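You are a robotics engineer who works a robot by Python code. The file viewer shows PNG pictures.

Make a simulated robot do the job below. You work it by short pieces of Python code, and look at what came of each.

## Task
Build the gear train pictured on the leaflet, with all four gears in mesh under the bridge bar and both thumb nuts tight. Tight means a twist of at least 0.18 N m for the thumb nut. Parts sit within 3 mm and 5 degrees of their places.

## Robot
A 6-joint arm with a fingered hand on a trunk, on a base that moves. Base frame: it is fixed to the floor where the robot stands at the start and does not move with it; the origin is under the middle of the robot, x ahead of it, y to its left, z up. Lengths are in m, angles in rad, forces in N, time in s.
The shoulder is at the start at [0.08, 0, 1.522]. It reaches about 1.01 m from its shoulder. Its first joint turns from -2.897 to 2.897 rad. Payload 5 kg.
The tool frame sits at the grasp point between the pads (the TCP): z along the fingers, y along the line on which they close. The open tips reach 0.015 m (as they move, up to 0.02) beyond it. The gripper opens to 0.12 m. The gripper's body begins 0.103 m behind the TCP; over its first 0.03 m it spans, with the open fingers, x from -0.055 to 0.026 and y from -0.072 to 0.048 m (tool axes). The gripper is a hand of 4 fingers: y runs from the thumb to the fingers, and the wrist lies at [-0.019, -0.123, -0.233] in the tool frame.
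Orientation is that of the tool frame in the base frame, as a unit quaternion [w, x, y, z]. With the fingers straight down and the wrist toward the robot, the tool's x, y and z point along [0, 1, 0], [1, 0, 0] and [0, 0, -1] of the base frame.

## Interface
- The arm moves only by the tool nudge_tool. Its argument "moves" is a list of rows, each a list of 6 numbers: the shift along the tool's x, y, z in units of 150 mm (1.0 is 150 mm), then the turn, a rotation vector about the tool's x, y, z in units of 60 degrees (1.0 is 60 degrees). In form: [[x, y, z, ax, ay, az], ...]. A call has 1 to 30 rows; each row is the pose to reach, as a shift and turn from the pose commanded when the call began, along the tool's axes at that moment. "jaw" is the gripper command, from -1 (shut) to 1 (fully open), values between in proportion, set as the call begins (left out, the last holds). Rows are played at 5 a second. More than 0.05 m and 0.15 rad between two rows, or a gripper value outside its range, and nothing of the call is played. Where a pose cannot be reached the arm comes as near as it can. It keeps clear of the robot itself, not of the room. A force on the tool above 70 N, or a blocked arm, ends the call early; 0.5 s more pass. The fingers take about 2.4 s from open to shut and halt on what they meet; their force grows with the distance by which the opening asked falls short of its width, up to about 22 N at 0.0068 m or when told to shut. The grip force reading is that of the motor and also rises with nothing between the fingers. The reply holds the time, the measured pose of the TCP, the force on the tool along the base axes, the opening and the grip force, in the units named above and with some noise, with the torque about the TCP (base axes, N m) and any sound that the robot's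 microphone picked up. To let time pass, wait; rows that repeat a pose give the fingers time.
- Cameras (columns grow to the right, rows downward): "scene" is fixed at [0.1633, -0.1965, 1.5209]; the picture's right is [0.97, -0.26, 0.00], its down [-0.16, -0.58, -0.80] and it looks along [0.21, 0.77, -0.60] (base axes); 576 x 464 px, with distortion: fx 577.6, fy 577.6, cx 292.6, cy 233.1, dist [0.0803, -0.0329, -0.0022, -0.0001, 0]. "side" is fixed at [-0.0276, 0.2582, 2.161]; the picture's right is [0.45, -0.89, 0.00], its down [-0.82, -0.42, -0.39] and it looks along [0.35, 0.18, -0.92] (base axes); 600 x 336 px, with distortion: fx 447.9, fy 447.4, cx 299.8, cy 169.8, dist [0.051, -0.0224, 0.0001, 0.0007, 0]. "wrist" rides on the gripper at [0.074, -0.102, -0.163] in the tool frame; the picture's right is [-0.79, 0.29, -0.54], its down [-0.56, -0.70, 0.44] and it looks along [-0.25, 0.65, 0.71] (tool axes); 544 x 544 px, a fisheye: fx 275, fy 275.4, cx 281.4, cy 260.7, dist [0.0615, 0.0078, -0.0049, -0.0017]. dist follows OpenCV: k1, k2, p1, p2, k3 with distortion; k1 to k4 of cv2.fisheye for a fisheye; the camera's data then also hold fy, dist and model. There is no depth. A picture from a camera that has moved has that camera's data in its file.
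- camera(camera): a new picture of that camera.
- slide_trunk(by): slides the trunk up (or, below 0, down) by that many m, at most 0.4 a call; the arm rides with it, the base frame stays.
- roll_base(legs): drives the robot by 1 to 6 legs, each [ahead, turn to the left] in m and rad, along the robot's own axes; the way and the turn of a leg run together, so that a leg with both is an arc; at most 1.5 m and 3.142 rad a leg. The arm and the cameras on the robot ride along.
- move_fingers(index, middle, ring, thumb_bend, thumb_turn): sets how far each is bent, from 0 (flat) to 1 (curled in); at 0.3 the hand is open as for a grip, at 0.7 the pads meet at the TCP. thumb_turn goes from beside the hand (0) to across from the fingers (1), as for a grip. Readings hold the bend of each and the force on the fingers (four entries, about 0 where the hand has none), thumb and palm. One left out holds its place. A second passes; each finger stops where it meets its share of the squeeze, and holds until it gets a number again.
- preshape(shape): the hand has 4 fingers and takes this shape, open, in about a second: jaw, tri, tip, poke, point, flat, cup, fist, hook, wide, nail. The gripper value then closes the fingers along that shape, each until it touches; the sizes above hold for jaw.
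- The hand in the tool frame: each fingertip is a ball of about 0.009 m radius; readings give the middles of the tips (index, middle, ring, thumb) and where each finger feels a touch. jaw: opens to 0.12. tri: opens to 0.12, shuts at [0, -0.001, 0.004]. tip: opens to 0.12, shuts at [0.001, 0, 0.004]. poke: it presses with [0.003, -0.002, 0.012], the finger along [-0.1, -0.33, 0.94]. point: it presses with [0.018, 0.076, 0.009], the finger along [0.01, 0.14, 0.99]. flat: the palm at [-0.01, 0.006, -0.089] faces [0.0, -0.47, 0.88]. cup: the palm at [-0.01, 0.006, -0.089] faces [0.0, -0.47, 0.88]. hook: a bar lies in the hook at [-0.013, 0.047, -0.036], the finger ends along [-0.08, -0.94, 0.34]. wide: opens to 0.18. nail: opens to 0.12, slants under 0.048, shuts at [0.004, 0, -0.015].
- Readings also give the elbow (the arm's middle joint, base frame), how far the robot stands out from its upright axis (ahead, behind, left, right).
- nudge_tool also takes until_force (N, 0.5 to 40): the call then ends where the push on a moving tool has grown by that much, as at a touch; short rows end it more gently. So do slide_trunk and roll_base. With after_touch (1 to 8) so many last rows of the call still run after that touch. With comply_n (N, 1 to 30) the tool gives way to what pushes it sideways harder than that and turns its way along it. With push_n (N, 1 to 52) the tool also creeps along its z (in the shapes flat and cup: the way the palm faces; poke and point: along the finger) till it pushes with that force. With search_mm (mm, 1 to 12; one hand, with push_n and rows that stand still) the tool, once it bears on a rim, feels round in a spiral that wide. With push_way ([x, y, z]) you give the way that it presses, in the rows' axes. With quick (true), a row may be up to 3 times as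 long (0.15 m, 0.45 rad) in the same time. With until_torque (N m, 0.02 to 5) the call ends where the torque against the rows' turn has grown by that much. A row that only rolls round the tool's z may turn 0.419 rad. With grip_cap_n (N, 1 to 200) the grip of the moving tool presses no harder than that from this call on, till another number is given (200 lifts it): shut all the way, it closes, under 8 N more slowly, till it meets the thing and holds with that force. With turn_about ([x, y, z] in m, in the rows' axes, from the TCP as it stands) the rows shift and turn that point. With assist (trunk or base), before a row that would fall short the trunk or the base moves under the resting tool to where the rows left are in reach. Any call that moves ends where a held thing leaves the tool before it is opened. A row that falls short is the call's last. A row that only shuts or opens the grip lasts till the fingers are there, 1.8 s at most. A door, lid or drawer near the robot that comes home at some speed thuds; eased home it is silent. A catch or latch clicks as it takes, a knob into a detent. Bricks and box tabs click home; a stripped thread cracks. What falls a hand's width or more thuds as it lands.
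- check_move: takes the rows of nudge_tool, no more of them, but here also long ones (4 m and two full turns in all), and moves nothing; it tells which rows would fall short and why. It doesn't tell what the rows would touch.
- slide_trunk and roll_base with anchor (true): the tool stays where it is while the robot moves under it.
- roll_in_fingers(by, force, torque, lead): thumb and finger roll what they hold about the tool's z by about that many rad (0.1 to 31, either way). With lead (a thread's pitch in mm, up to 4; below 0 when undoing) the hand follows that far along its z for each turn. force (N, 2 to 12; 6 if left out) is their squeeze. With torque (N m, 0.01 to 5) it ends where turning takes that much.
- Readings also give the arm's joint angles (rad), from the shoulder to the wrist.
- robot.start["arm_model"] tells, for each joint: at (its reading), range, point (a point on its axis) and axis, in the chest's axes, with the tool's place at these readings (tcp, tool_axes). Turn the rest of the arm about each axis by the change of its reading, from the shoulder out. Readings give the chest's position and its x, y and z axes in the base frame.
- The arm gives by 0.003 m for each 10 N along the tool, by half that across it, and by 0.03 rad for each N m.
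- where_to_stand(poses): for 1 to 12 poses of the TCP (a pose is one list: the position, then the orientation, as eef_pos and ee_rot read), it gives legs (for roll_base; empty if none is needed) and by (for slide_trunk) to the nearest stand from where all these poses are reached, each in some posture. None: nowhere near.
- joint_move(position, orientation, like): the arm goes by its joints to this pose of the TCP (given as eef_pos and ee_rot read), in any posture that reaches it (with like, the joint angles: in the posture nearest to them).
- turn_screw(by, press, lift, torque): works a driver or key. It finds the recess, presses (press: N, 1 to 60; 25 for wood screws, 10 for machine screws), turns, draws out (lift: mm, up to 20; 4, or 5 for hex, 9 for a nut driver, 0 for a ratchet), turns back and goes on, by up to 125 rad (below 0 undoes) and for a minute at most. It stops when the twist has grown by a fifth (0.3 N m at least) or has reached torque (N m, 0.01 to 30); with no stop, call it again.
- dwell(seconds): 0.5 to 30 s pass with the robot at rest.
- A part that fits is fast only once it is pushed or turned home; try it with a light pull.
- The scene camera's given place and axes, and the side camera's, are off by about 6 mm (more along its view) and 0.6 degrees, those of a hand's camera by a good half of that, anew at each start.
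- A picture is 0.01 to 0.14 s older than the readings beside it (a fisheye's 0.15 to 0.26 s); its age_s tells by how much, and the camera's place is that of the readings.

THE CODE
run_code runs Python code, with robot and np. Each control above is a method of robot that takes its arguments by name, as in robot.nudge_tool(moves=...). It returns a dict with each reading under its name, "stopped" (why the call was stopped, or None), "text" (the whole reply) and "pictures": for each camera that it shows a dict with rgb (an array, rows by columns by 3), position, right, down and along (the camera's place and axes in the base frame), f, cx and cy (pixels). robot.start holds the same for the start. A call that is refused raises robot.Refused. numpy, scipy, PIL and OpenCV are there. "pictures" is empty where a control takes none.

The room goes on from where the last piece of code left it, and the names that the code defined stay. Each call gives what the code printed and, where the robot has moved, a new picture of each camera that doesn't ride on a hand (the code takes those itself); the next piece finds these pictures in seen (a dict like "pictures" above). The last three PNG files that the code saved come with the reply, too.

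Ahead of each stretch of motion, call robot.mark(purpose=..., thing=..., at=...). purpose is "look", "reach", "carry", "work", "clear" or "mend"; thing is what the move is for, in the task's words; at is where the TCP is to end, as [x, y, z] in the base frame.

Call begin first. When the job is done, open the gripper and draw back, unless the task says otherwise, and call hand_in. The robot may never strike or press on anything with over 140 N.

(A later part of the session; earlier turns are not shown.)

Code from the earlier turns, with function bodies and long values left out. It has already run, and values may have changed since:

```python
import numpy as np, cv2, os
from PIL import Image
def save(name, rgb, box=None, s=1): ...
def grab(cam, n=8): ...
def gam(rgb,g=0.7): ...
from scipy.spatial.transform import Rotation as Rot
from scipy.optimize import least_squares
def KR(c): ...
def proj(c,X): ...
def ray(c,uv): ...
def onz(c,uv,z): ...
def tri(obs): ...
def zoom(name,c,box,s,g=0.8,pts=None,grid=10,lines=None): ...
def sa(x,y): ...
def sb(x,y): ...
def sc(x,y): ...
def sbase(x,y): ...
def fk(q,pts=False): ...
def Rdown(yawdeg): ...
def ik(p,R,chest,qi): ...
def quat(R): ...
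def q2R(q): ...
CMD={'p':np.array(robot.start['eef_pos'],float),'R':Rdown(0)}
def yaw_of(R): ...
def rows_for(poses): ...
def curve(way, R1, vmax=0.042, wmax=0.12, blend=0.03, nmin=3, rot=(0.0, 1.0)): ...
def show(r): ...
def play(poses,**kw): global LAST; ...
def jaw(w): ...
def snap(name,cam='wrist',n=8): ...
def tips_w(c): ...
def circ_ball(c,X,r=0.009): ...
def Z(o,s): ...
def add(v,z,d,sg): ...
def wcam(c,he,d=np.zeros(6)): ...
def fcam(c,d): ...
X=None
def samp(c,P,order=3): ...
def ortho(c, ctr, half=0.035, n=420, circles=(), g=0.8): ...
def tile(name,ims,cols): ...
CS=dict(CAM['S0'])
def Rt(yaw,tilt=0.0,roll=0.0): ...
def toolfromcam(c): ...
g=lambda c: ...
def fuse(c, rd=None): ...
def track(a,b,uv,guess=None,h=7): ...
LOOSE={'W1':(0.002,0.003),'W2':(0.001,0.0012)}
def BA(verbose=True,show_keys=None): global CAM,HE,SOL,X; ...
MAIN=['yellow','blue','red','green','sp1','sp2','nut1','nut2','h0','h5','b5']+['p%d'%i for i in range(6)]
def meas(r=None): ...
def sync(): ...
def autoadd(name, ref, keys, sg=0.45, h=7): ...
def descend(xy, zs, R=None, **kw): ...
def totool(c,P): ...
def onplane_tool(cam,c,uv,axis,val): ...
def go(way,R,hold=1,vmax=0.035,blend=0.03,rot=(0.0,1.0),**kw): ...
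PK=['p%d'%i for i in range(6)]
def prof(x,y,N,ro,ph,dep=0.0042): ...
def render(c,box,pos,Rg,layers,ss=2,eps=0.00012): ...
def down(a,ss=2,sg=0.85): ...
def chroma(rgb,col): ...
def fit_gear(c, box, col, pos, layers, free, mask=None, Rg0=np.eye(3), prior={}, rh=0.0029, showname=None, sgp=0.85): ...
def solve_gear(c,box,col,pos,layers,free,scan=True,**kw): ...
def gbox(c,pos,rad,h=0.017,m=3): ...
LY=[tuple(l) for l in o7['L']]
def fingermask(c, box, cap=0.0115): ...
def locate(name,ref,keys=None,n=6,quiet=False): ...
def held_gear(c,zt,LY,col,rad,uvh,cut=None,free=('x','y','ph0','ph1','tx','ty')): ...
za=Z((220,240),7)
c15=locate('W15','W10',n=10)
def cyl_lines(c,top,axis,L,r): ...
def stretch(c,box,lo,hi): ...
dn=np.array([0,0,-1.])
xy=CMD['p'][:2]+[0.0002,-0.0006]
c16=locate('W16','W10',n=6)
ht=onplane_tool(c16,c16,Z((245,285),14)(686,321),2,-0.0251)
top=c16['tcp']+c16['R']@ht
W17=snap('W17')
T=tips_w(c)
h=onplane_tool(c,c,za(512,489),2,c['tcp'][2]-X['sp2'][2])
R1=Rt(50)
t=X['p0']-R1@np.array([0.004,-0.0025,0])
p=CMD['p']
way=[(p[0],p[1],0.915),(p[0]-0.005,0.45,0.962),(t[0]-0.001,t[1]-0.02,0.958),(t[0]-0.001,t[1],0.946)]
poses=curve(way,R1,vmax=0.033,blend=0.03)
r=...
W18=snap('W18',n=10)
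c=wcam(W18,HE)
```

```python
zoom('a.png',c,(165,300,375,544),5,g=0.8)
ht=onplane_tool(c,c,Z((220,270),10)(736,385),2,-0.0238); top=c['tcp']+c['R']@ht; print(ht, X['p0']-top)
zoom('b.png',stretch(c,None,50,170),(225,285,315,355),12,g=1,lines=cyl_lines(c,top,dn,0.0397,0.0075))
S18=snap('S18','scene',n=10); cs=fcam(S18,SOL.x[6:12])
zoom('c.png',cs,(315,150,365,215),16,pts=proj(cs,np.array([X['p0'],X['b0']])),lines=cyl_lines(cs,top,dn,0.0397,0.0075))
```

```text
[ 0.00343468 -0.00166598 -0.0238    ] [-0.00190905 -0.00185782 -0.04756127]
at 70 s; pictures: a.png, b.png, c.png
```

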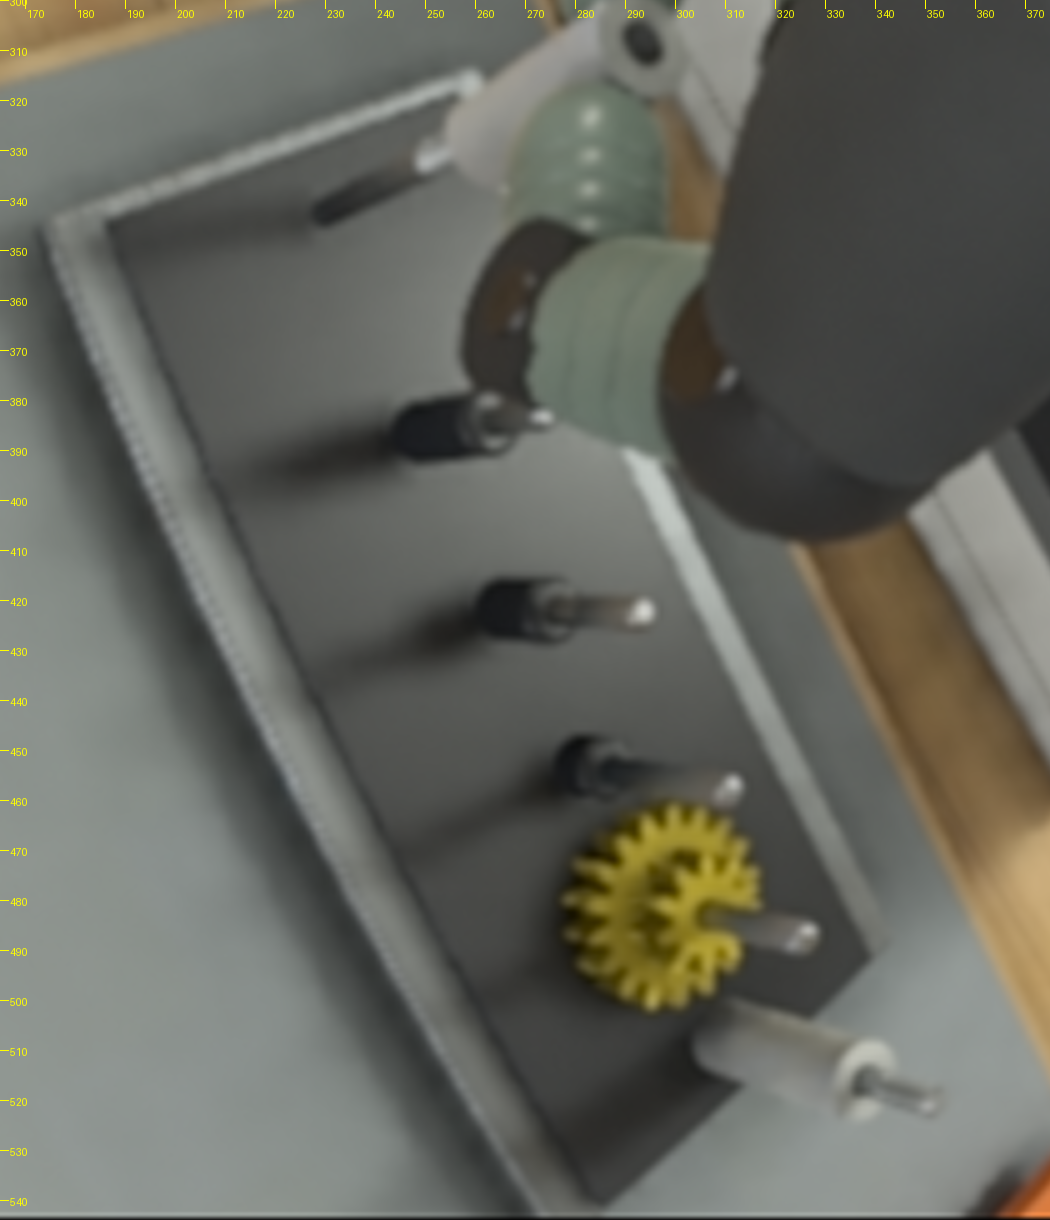

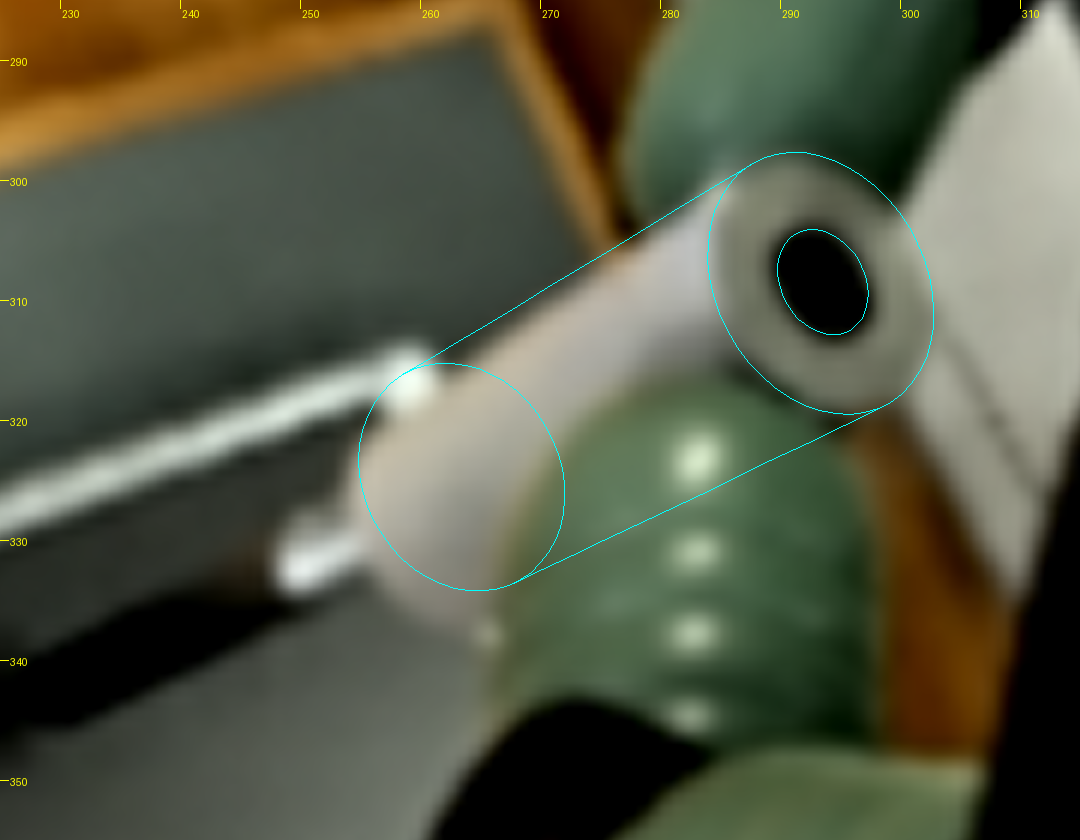

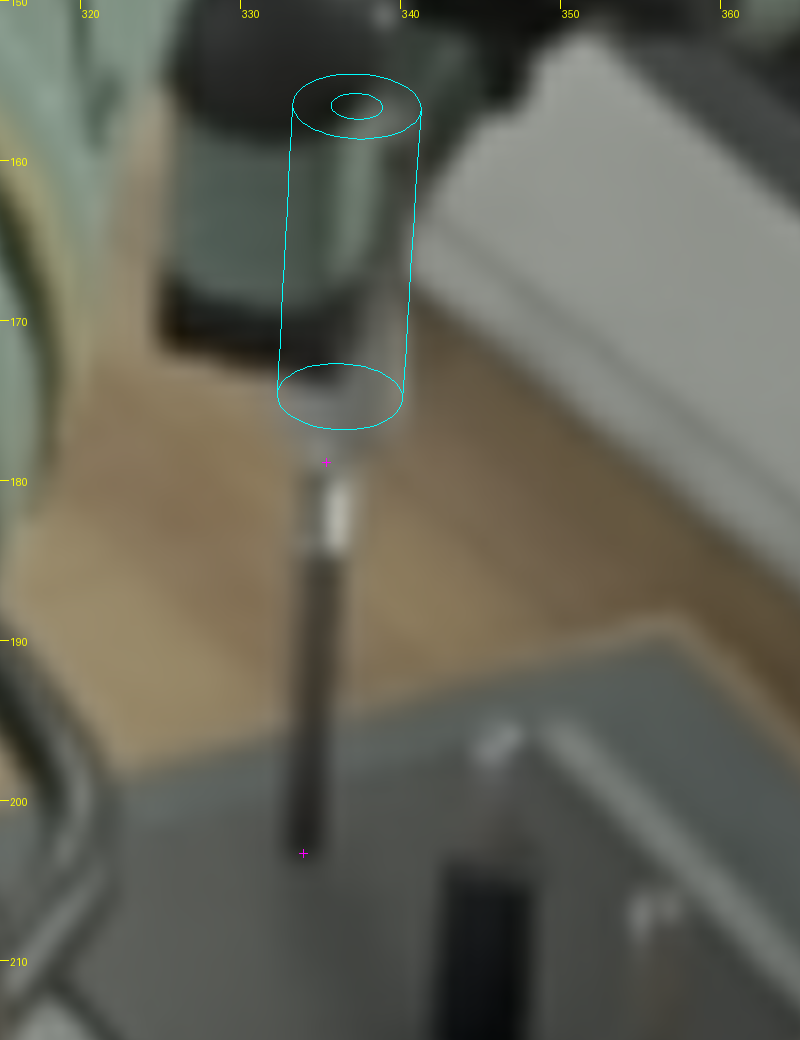

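```python
add('W18',Z((165,300),5),dict(p2=(641,612),p3=(729,790),p4=(803,937),p5=(929,1100),b0=(325,214),iA=(103,222),iB=(601,1208),iC=(873,957)),0.5)
add('W18',Z((0,0),2),dict(LH=(814,804),LR=(838,850)),0.8)
LOOSE['W18']=(0.001,0.001)
for v in ('W4','W7','W10'): LOOSE[v]=(0.0006,0.001)
autoadd('W17','W4',['nut1','h0','h1','h2','blue','LL','LR','LH','TL','BL','BR']); autoadd('W17','W2',['nut2','red']); autoadd('W17','W10',['h3','h4','h5'])
add('W17',za,dict(sp2=(512,489)),0.4); LOOSE['W17']=(0.0006,0.001)
BA(False,MAIN)
c=CAM['W18']
def fit_cyl(c,uvtop,zt,side_pts,rim_pts,L=0.0397,r=0.0075):
    top=c['tcp']+c['R']@onplane_tool(c,c,uvtop,2,zt)
    def dist(pts,curves):
        Q=np.vstack([np.stack([np.interp(np.linspace(0,len(q)-1,300),np.arange(len(q)),q[:,k]) for k in (0,1)],1) for q in curves])
        return np.array([np.linalg.norm(Q-p,axis=1).min() for p in pts])
    def f(v):
        ax=np.array([v[0],v[1],-1.]); ax/=np.linalg.norm(ax); Ls=cyl_lines(c,top,ax,L,r)
        return np.r_[dist(side_pts,Ls[3:]),dist(rim_pts,[Ls[1]])]
    best=min((least_squares(f,v0,diff_step=None,jac='3-point',x_scale=0.01) for v0 in ([0,0],[-.05,-.05],[.05,-.05],[-.05,.05])),key=lambda s:s.cost)
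    ax=np.array([*best.x,-1.]); ax/=np.linalg.norm(ax); print('res',np.round(best.fun,2)); return top,ax
zb=Z((225,285),12)
top,ax=fit_cyl(c,Z((220,270),10)(736,385),-0.0238,[zb(480,345),zb(560,287),zb(640,232)],[zb(349,490),zb(365,548),zb(400,600),zb(440,622),zb(385,432)])
bot=top+ax*0.0397; print('top',totool(c,top),'bot',totool(c,bot),'axis',ax,'stud-bot',X['p0']-bot)
cs=fcam(S18,SOL.x[6:12])
zoom('b.png',stretch(c,None,50,170),(225,285,315,355),12,g=1,lines=cyl_lines(c,top,ax,0.0397,0.0075))
zoom('c.png',cs,(315,150,365,215),16,pts=proj(cs,np.array([X['p0'],X['b0']])),lines=cyl_lines(cs,top,ax,0.0397,0.0075))
```

```text
W17 {'nut1': [-0.3, 0.9], 'h0': [-0.5, 0.7], 'h1': [-1.0, 1.9], 'h2': [-0.4, 0.1], 'blue': [-0.4, 0.9], 'LL': [0.0, -0.8], 'LR': [-0.2, -0.9], 'LH': [-0.2, -0.8], 'TL': [-0.2, -0.6], 'BL': [-0.4, -0.6], 'BR': [-0.5, -0.8]}
W17 {'nut1': [-0.3, 0.9], 'h0': [-0.5, 0.7], 'h1': [-1.0, 1.9], 'h2': [-0.4, 0.1], 'blue': [-0.4, 0.9], 'LL': [0.0, -0.8], 'LR': [-0.2, -0.9], 'LH': [-0.2, -0.8], 'TL': [-0.2, -0.6], 'BL': [-0.4, -0.6], 'BR': [-0.5, -0.8], 'nut2': [0.2, 1.3], 'red': [-1.1, 1.1]}
W17 {'nut1': [-0.3, 0.9], 'h0': [-0.5, 0.7], 'h1': [-1.0, 1.9], 'h2': [-0.4, 0.1], 'blue': [-0.4, 0.9], 'LL': [0.0, -0.8], 'LR': [-0.2, -0.9], 'LH': [-0.2, -0.8], 'TL': [-0.2, -0.6], 'BL': [-0.4, -0.6], 'BR': [-0.5, -0.8], 'nut2': [0.2, 1.3], 'red': [-1.1, 1.1], 'h3': [-0.5, 0.3], 'h4': [-0.5, -0.1], 'h5': [-0.7, -0.5]}
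cost 75.40364263005338 604 he [-1.7  3.5  2.   1.3 -0.2 -1.6] sd [0.7 0.8 0.7 1.2 1.4 1.5]
S [-6.  -0.7 -4.5  7.2 -3.1  0.6] D [-2.1 -2.8  5.1  2.  -1.9 -0.9]
W0 [ 0.  -0.1  0.1 -0.2 -0.3 -0.2]
W1 [ 0.1 -0.4  0.7 -0.6  1.2  1.3]
W2 [ 0.3  0.5 -1.8 -0.1  0.6 -0.2]
W4 [-0.1 -0.  -0.1  0.6 -0.7 -0. ]
W7 [-0.6 -0.   0.1  0.  -0.2  0.3]
W10 [ 0.5  0.5  0.3  0.1 -0.2  0.3]
W18 [-0.  -0.6 -0.7 -0.3  0.2  0.2]
W17 [ 0.1 -0.   0.1 -0.4  0.5 -0.7]
b5 [0.5191 0.5129 0.8647] [0.7 0.7 0.7] {}
blue [0.428  0.3099 0.8663] [0.8 0.8 0.5] {}
green [0.5827 0.3343 0.8868] [0.8 0.8 0.7] {}
h0 [0.4128 0.3747 0.8557] [0.8 0.7 0.6] {}
h5 [0.5946 0.4068 0.8653] [0.8 0.7 0.7] {}
iA [0.4468 0.7007 0.8647] [0.7 0.9 0.7] {'W2': [-0.1, -1.0]}
nut1 [0.4148 0.4254 0.8619] [0.7 0.7 0.6] {}
nut2 [0.3778 0.3546 0.8619] [0.8 0.7 0.6] {}
p0 [0.4881 0.6951 0.922 ] [0.7 0.8 0.7] {}
p1 [0.4956 0.6512 0.9097] [0.7 0.8 0.7] {}
p2 [0.5018 0.6145 0.9096] [0.7 0.7 0.7] {}
p3 [0.5077 0.58   0.9096] [0.7 0.7 0.7] {}
p4 [0.513  0.5484 0.9095] [0.7 0.7 0.7] {}
p5 [0.5191 0.513  0.9221] [0.7 0.7 0.7] {'W0': [1.2, -1.5]}
red [0.4298 0.2439 0.8663] [0.9 0.8 0.5] {}
sp1 [0.4927 0.3361 0.8889] [0.8 0.7 0.6] {}
sp2 [0.5028 0.2771 0.8889] [0.8 0.8 0.6] {}
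yellow [0.5159 0.4498 0.8663] [0.7 0.7 0.5] {}
res [0.47 0.68 0.67 0.14 0.14 0.18 0.12 0.96]
top [[ 0.00377394 -0.00152853 -0.0238    ]] bot [[ 0.00362286 -0.0041968   0.01580994]] axis [-0.04176263 -0.05675872 -0.99751408] stud-bot [-0.00022054  0.00149422 -0.0066705 ]
at 70 s; pictures: b.png, c.png
```

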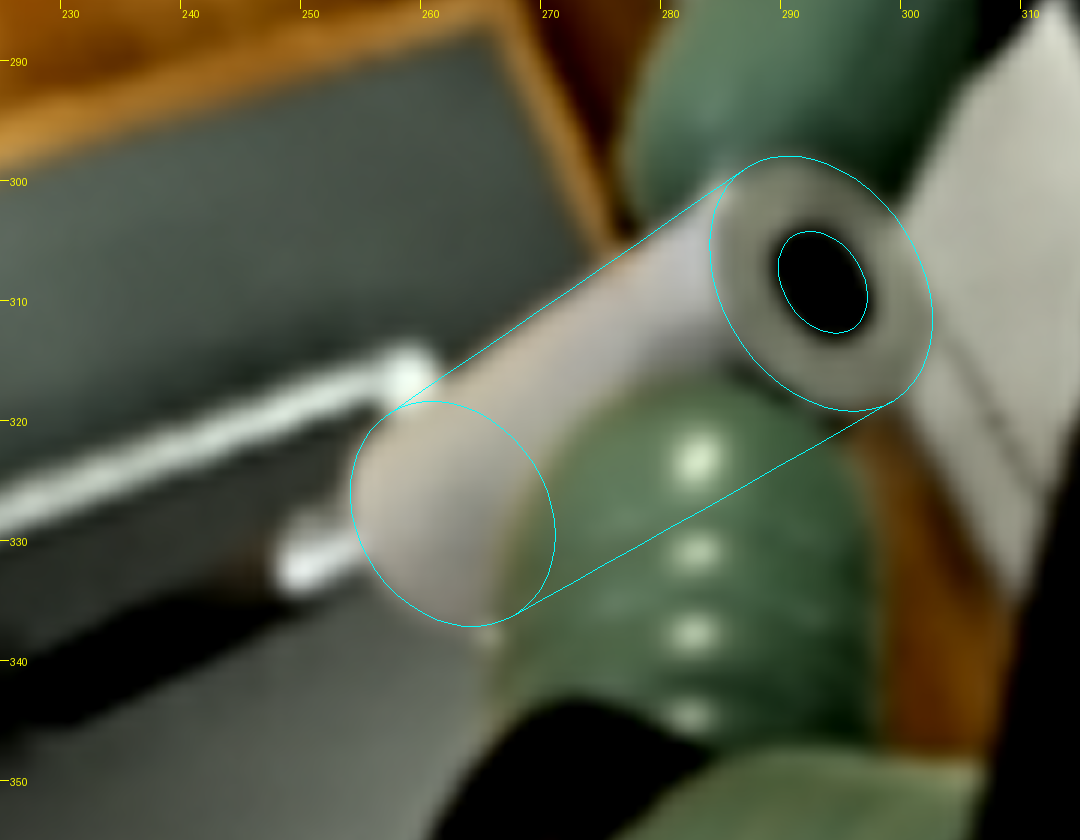

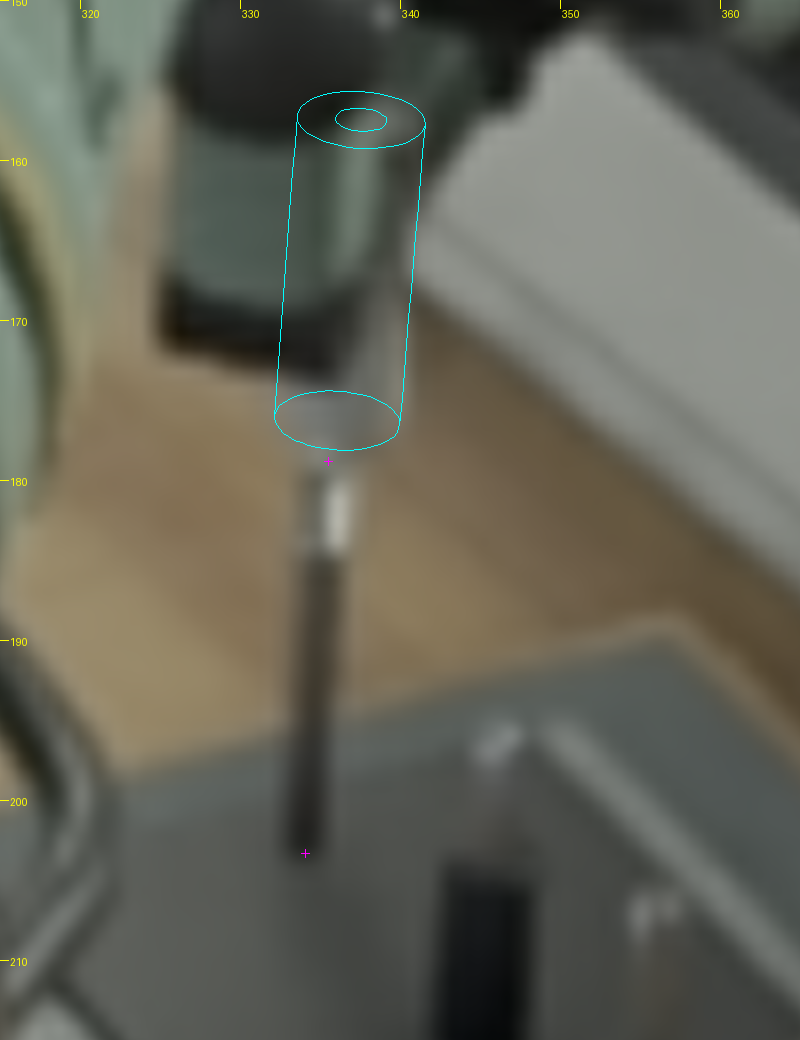

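```python
def upright(ax,frac=1.0):
    v=np.cross(ax,dn); return Rot.from_rotvec(v/np.linalg.norm(v)*np.arcsin(np.linalg.norm(v))*frac).as_matrix()
topT,botT=totool(c,top)[0],totool(c,bot)[0]
Q=upright(ax,1.03); Rn=Q@CMD['R']
goal=X['p0']+[-0.0001,0.0001,0.0035]
pn=CMD['p']+(goal-bot)+(c['R']@botT-Q@c['R']@botT)
r=go([pn],Rn,hold=2,vmax=0.004)
c19=locate('W19','W18',n=8)
b=c19['tcp']+c19['R']@botT; tp=c19['tcp']+c19['R']@topT; print('stud-bot',X['p0']-b,'axis',(b-tp)/0.0397)
zoom('b.png',stretch(c19,None,50,170),(225,285,315,355),12,g=1,lines=cyl_lines(c19,tp,(b-tp)/0.0397,0.0397,0.0075),pts=proj(c19,np.array([X['p0'],X['b0']])))
S19=snap('S19','scene',n=10); cs=fcam(S19,SOL.x[6:12])
zoom('c.png',cs,(315,150,365,215),16,pts=proj(cs,np.array([X['p0'],X['b0']])),lines=cyl_lines(cs,tp,(b-tp)/0.0397,0.0397,0.0075))
```

```text
t 70.7 stop: None | pos [0.4909, 0.6951, 0.9418] cmd [0.491  0.6943 0.9431] yaw 49.96 z [ 0.0364  0.0591 -0.9976] F [1.1, -0.4, -0.7] T [-0.03, -0.03, 0.02] w 0.0072 gf 8.0 ff [7.0, 0.0, 0.0, 0.0, 7.0, 0.0]
   >> mean force: [-0.38, -0.37, -0.21]
   >> touch: [[0.0057, 0.0045, -0.0148], -, -, [0.0032, -0.0091, -0.0164]]
W19 reading [0.4909, 0.6951, 0.9418] seen [0.4931 0.6944 0.9415] d [ 2.  -0.5 -0.3  0.1 -0.9 -0.2] res 0.05 9
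stud-bot [-6.66466972e-05  6.11996343e-04 -3.48340081e-03] axis [-0.00238274  0.00465767 -0.99998631]
at 71 s; pictures: scene, side, b.png, c.png
```

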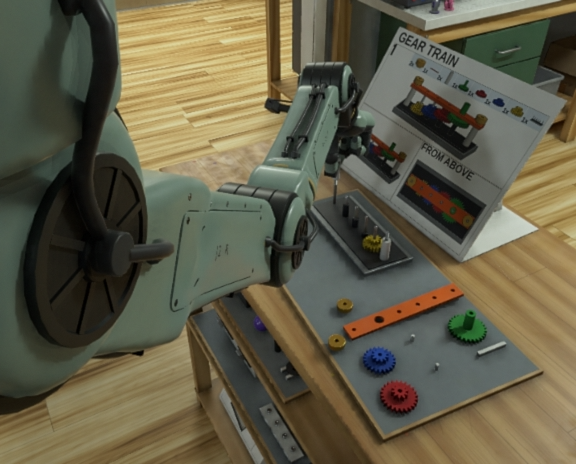

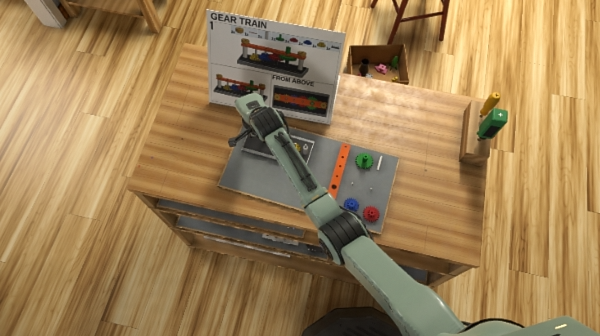

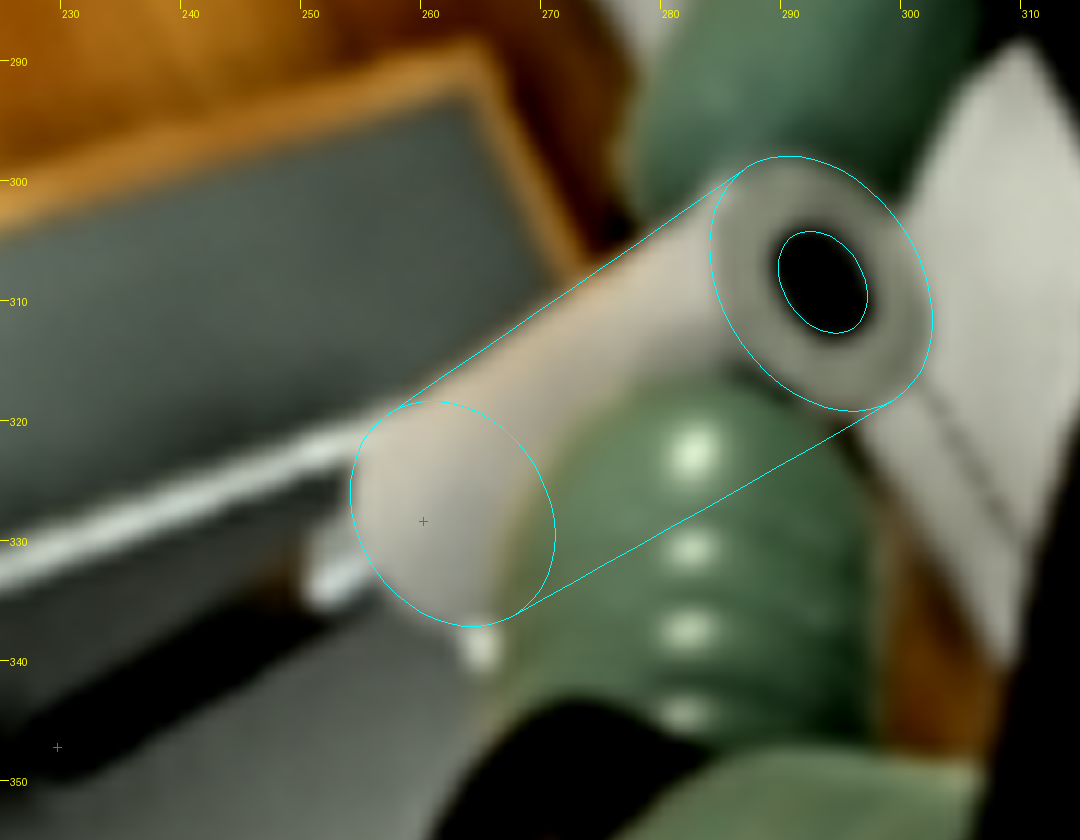

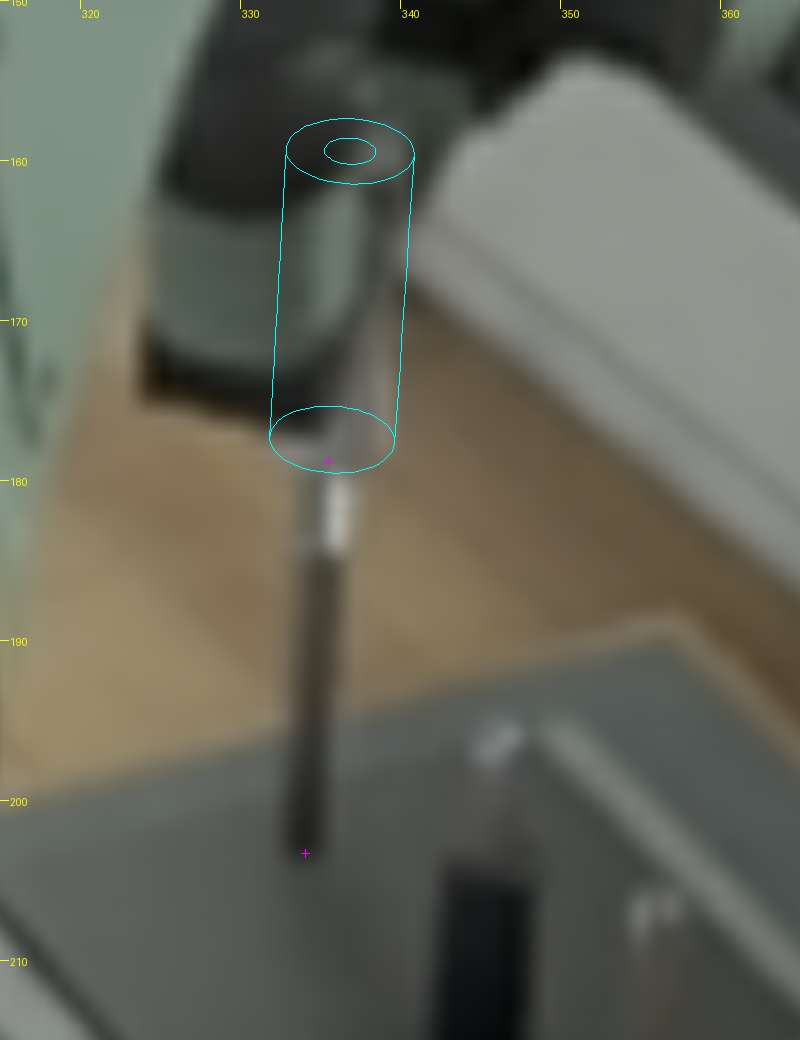

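```python
xy=CMD['p'][:2]+[-0.0001,0.0005]
r=descend(xy,(0.9415,0.940,0.9388,0.9375,0.936,0.934,0.931),until_force=2.5)
if not r['stopped']:
    r=descend(xy,list(np.arange(0.927,0.889,-0.0045))+[0.887,0.885,0.8835,0.8825,0.8815,0.8805,0.8795,0.8785,0.8775],until_force=3.5,comply_n=1.5)
print(r['fingertips'])
c20=locate('W20','W18',n=6)
b=c20['tcp']+c20['R']@botT; tp=c20['tcp']+c20['R']@topT; print('top',tp,'bot',b)
zoom('b.png',c20,(210,250,340,370),8,g=0.8,pts=proj(c20,np.array([X['p0'],X['b0']])))
S19=snap('S19','scene',n=6); cs=fcam(S19,SOL.x[6:12])
zoom('c.png',cs,(305,150,375,225),12,pts=proj(cs,np.array([X['p0'],X['b0']])))
```

```text
t 72.6 stop: None | pos [0.4918, 0.695, 0.929] cmd [0.4909 0.6948 0.931 ] yaw 49.85 z [ 0.0383  0.0583 -0.9976] F [-0.5, 0.2, -0.6] T [0.03, 0.0, 0.01] w 0.0077 gf 7.7 ff [7.9, 0.0, 0.0, 0.0, 7.8, 0.0]
   >> touch: [[0.0048, 0.0041, -0.0149], -, -, [0.0029, -0.0098, -0.0161]]
t 73.7 stop: stopped in row 3: the force on the tool changed by as much as was asked; the commanded pose now lies on the row's line, as far along as the tool got | pos [0.4913, 0.6962, 0.927] cmd [0.4909 0.6948 0.8775] yaw 49.96 z [ 0.0364  0.0591 -0.9976] F [-0.1, -0.1, 0.7] T [0.01, 0.02, 0.0] w 0.0072 gf 7.7 ff [6.8, 0.0, 0.0, 0.1, 6.7, 0.0]
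   >> touch: [[0.0047, 0.0047, -0.0148], -, -, [0.0023, -0.0096, -0.0162]]
   >> stopped in row 3: the force on the tool changed by as much as was asked; the commanded pose now lies on the row's line, as far along as the tool got
[[0.0056, 0.0112, -0.0137], [-0.0101, -0.0032, -0.0699], [-0.0329, -0.005, -0.0785], [0.0018, -0.0172, -0.0172]]
W20 reading [0.4913, 0.6962, 0.927] seen [0.4938 0.6967 0.9264] d [ 2.2  0.5 -0.5  0.6 -0.3 -0.9] res 0.11 9
top [0.48903156 0.6965851  0.95006408] bot [0.48897393 0.69680125 0.91036471]
at 74 s; pictures: scene, side, b.png, c.png
```

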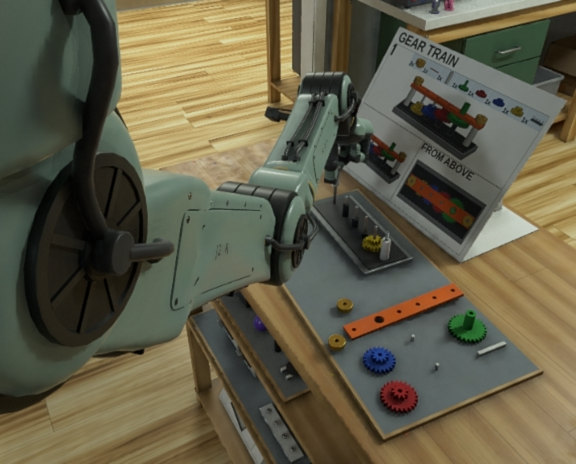

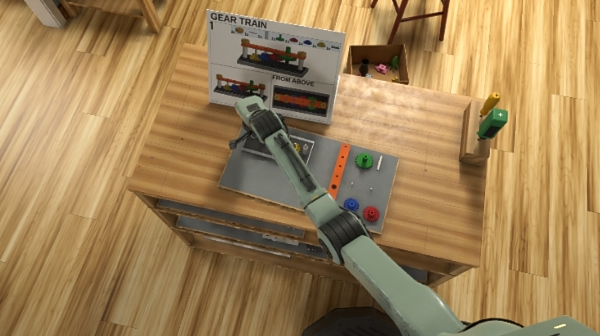

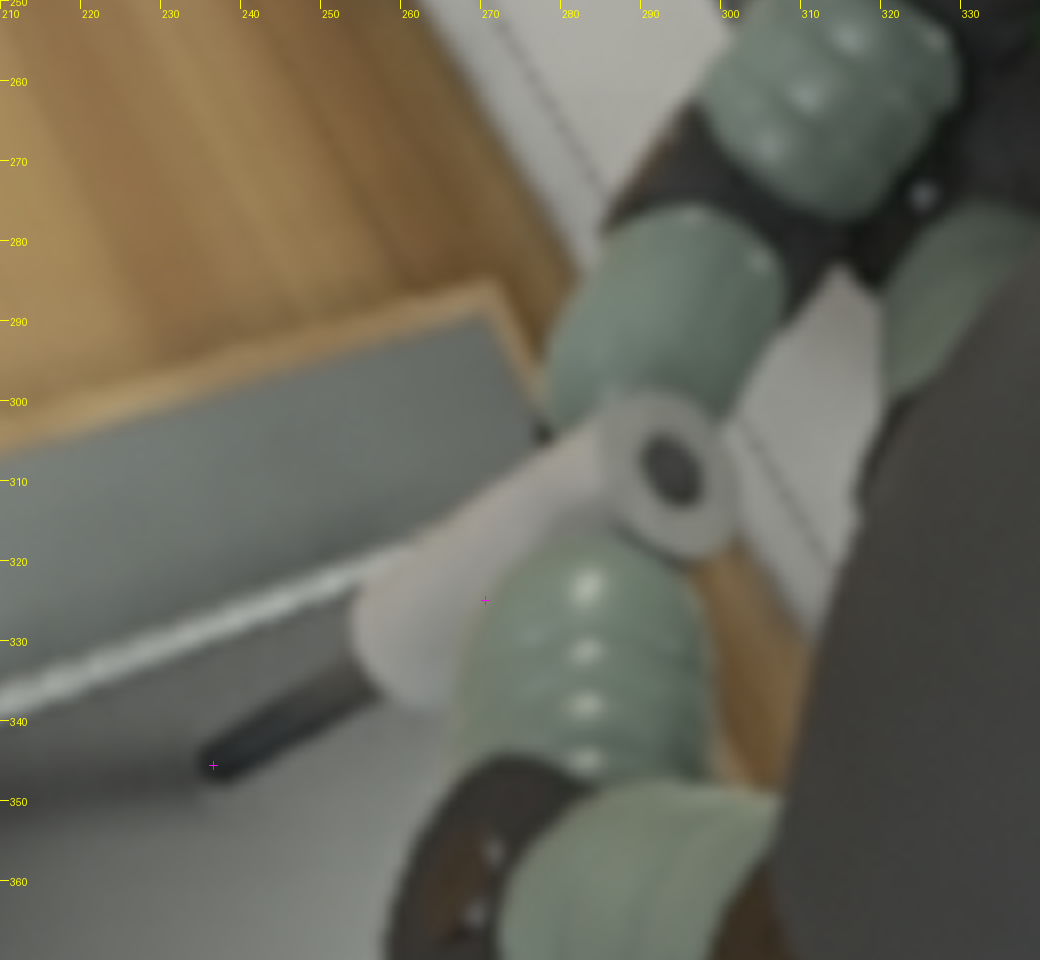

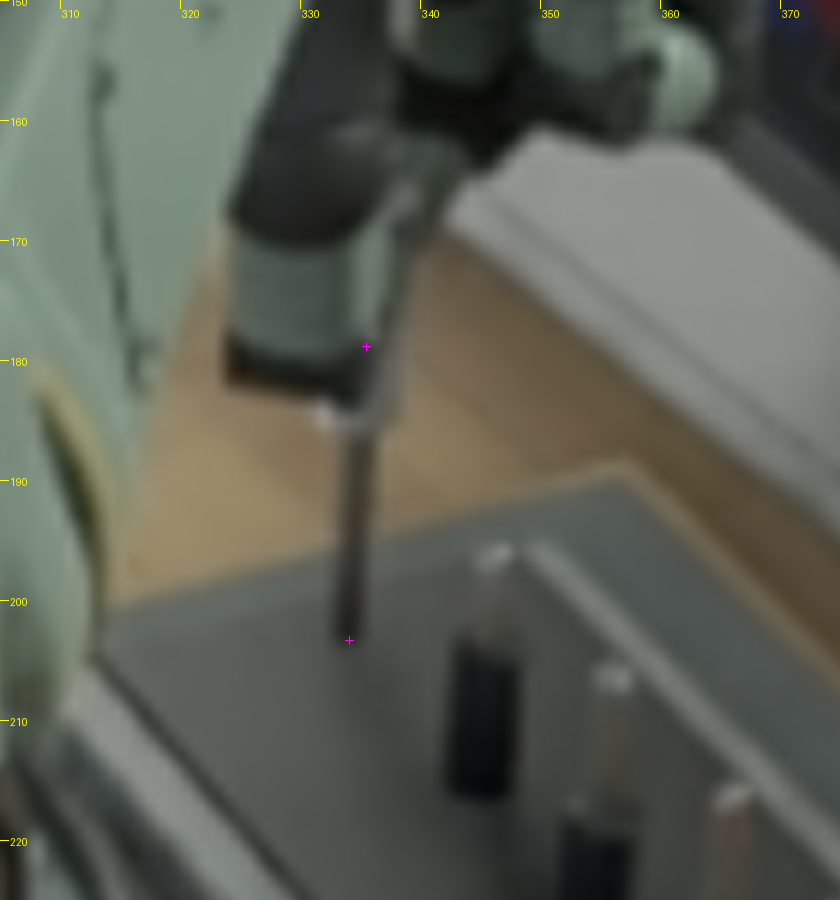

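```python
xy=CMD['p'][:2]+[-0.0008,-0.0015]
r=descend(xy,[0.9265,0.925]+list(np.arange(0.922,0.888,-0.004))+[0.886,0.884,0.8825,0.8815,0.8805,0.8795,0.8785,0.8775,0.8765],until_force=4.5)
print(r['fingertips'])
c20=locate('W20','W18',n=6)
b=c20['tcp']+c20['R']@botT; tp=c20['tcp']+c20['R']@topT; print('top',tp,'bot',b)
zoom('b.png',c20,(210,250,340,370),8,g=0.8,pts=proj(c20,np.array([X['p0'],X['b0']])))
S19=snap('S19','scene',n=6); cs=fcam(S19,SOL.x[6:12])
zoom('c.png',cs,(305,150,375,225),12,pts=proj(cs,np.array([X['p0'],X['b0']])))
```

```text
t 78.1 stop: stopped in row 20: the force on the tool changed by as much as was asked; the commanded pose now lies on the row's line, as far along as the tool got | pos [0.492, 0.6941, 0.8818] cmd [0.4901 0.6933 0.8765] yaw 49.96 z [ 0.0364  0.0591 -0.9976] F [0.2, 0.4, 2.8] T [0.02, -0.02, -0.01] w 0.0073 gf 8.6 ff [7.6, 0.0, 0.0, 0.1, 7.5, 0.0]
   >> touch: [[0.0052, 0.005, -0.0152], -, -, [0.0026, -0.01, -0.0159]]
   >> stopped in row 20: the force on the tool changed by as much as was asked; the commanded pose now lies on the row's line, as far along as the tool got
[[0.0048, 0.0114, -0.0149], [-0.0101, -0.0032, -0.0699], [-0.0329, -0.005, -0.0785], [0.0018, -0.0172, -0.0172]]
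W20 reading [0.492, 0.6941, 0.8818] seen [0.4916 0.6956 0.8818] d [ 0.   1.2  0.3 -0.1 -0.6  0.1] res 0.93 9
top [0.48678933 0.69552433 0.90547432] bot [0.48669489 0.6956766  0.86577472]
at 78 s; pictures: scene, side, b.png, c.png
```

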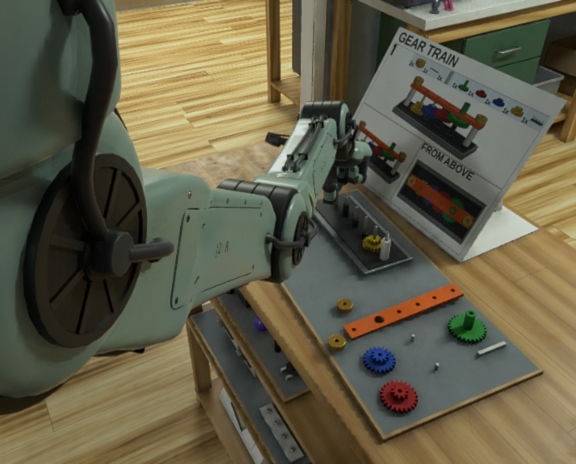

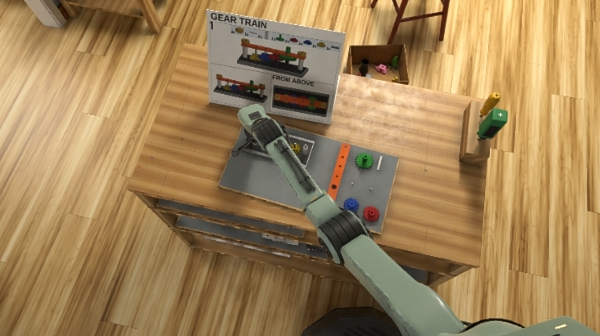

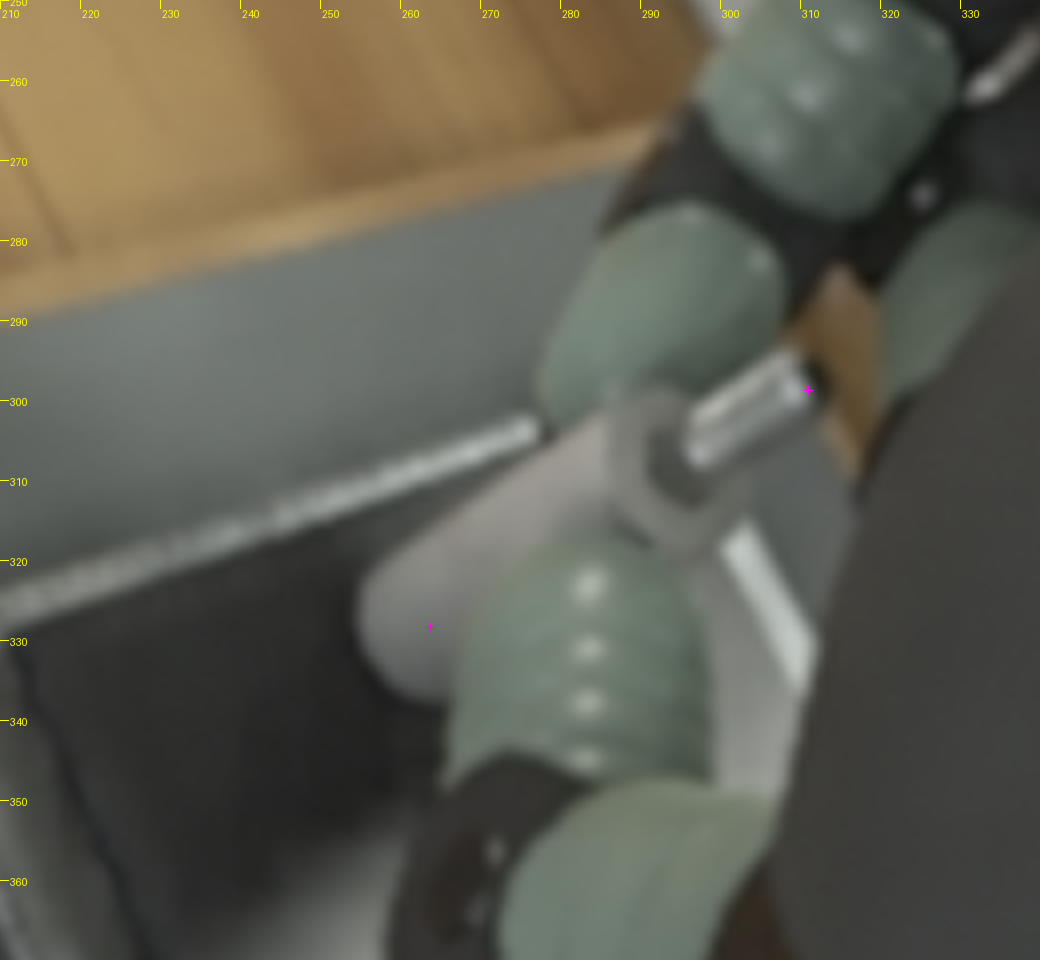

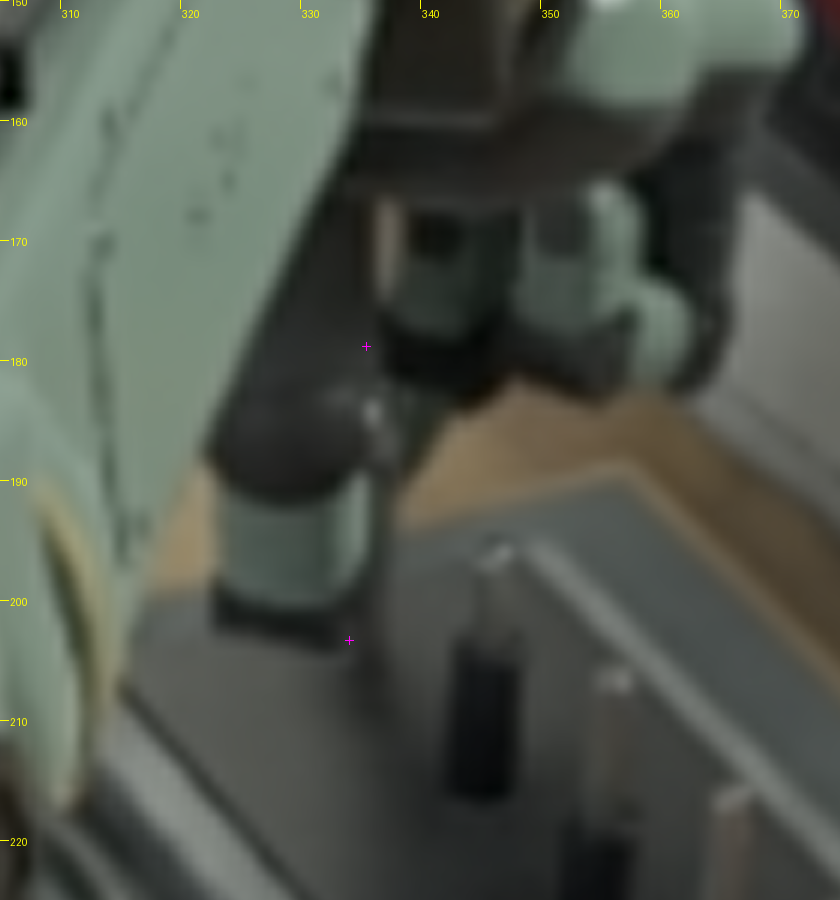

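```python
c17=CAM['W17']; GE={}
def teeth(c,ctr,z,r,Ns):
    t=np.linspace(0,2*np.pi,360,endpoint=False); out={}
    v=np.mean([samp(c,np.c_[ctr[0]+rr*np.cos(t),ctr[1]+rr*np.sin(t),0*t+z]).sum(1) for rr in (r-0.0005,r,r+0.0005)],0)
    return {N:(round(float(np.abs((v*np.exp(-1j*N*t)).mean())),1)) for N in Ns}
for k,Ro in (('blue',0.022),('red',0.024)):
    print(k,teeth(c17,X[k],X[k][2],0.0105,range(8,14)),teeth(c17,X[k],X[k][2]-0.009,Ro,range(19,28)))
print('green',teeth(CAM['W10'],X['green'],0.857,0.0265,range(23,31)),teeth(CS,X['green'],0.857,0.0265,range(23,31)))
```

```text
blue {8: 1.6, 9: 7.7, 10: 15.7, 11: 31.5, 12: 6.9, 13: 4.0} {19: 6.2, 20: 8.1, 21: 17.1, 22: 15.3, 23: 9.2, 24: 5.5, 25: 1.9, 26: 0.3, 27: 1.1}
red {8: 0.9, 9: 4.9, 10: 19.4, 11: 1.4, 12: 1.8, 13: 1.3} {19: 1.2, 20: 1.0, 21: 1.6, 22: 1.4, 23: 5.4, 24: 11.4, 25: 4.4, 26: 0.7, 27: 3.5}
green {23: 5.8, 24: 3.7, 25: 6.1, 26: 12.7, 27: 20.0, 28: 10.6, 29: 2.3, 30: 1.8} {23: 1.3, 24: 2.9, 25: 10.6, 26: 16.8, 27: 3.6, 28: 3.5, 29: 2.0, 30: 1.9}
at 78 s; pictures: none, as the robot has not moved
```

```python
ims=[]
for k,col,Np,Nws in (('blue','b',11,(21,22)),('red','r',10,(23,24))):
    best=None
    for Nw in Nws:
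        box=gbox(c17,X[k],Nw*0.001+0.002)
        o=solve_gear(c17,box,col,X[k],[(-0.0094,0,Np,Np*0.001+0.002,0),(-0.017,-0.0094,Nw,Nw*0.001+0.002,0)],['x','y','ph0','ph1','r0','r1','zm'])
        print(k,Nw,round(o['cost']),np.round(o['p'],4),np.round(o['L'],4).tolist())
        if best is None or o['cost']<best['cost']: best=o
    GE[k]=best; Image.fromarray(best['im']).save(k+'.png')
c10=CAM['W10']; best=None
for Nw in (26,27):
    box=gbox(c10,X['green'],0.029,h=0.0375); box=(box[0]-4,box[1],box[2],box[3])
    o=solve_gear(c10,box,'g',X['green'],[(-0.0298,0,0,0.007,0),(-0.0375,-0.0298,Nw,Nw*0.001+0.002,0)],['x','y','ph1','r0','r1','zm'])
    print('green',Nw,round(o['cost']),np.round(o['p'],4),np.round(o['L'],4).tolist())
    if best is None or o['cost']<best['cost']: best=o
GE['green']=best; Image.fromarray(best['im']).save('green.png')
c18=CAM['W18']; pY=np.r_[X['p4'][:2],0.8827]
def seated(c,k,pos,L,col,rad,mask=None):
    box=gbox(c,pos,rad); x0,y0,x1,y1=box; u,v=np.meshgrid(np.arange(x0,x1),np.arange(y0,y1)); d=ray(c,np.c_[u.ravel(),v.ravel()]); M=np.ones(len(d),bool)
    for z in np.linspace(pos[2],0.91,12): M&=np.linalg.norm(np.cross(d,np.r_[pos[:2],z]-c['position']),axis=1)>0.0037
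    M=M.reshape(u.shape)
    if mask is not None: M&=mask(box)
    o=solve_gear(c,box,col,pos,L,['x','y','ph0','ph1'],mask=M,prior=dict(x=0.0005,y=0.0005))
    print(k,round(o['cost']),np.round(o['p']-pos,4),'ph',np.degrees([l[4] for l in o['L']]).round(1)); return o
oY=seated(c18,'yellow',pY,LY,'y',0.02); oY2=seated(c15,'yellow',pY,LY,'y',0.02)
```

```text
blue 21 7021 [0.428  0.3098 0.8663] [[-0.0065, 0.0, 11.0, 0.0129, -0.0498], [-0.017, -0.0065, 21.0, 0.0228, 0.0687]]
blue 22 4175 [0.4279 0.31   0.8663] [[-0.0095, 0.0, 11.0, 0.0131, -0.0418], [-0.017, -0.0095, 22.0, 0.0242, 0.0987]]
red 23 7801 [0.4295 0.2442 0.8663] [[-0.0125, 0.0, 10.0, 0.0117, -0.1919], [-0.017, -0.0125, 23.0, 0.026, -0.1374]]
red 24 4060 [0.4295 0.2442 0.8663] [[-0.0077, 0.0, 10.0, 0.0118, -0.1962], [-0.017, -0.0077, 24.0, 0.0258, -0.0055]]
green 26 12287 [0.5822 0.3341 0.8868] [[-0.0308, 0.0, 0.0, 0.0075, 0.0], [-0.0375, -0.0308, 26.0, 0.0297, -0.1514]]
green 27 12110 [0.5824 0.3341 0.8868] [[-0.0304, 0.0, 0.0, 0.0076, 0.0], [-0.0375, -0.0304, 27.0, 0.0296, -0.0577]]
yellow 1869 [ 0.0002 -0.0006  0.    ] ph [-2.2 -7.9]
yellow 2097 [-0.0003 -0.0007  0.    ] ph [-1.9 -8.1]
at 78 s; pictures: blue.png, red.png, green.png
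```

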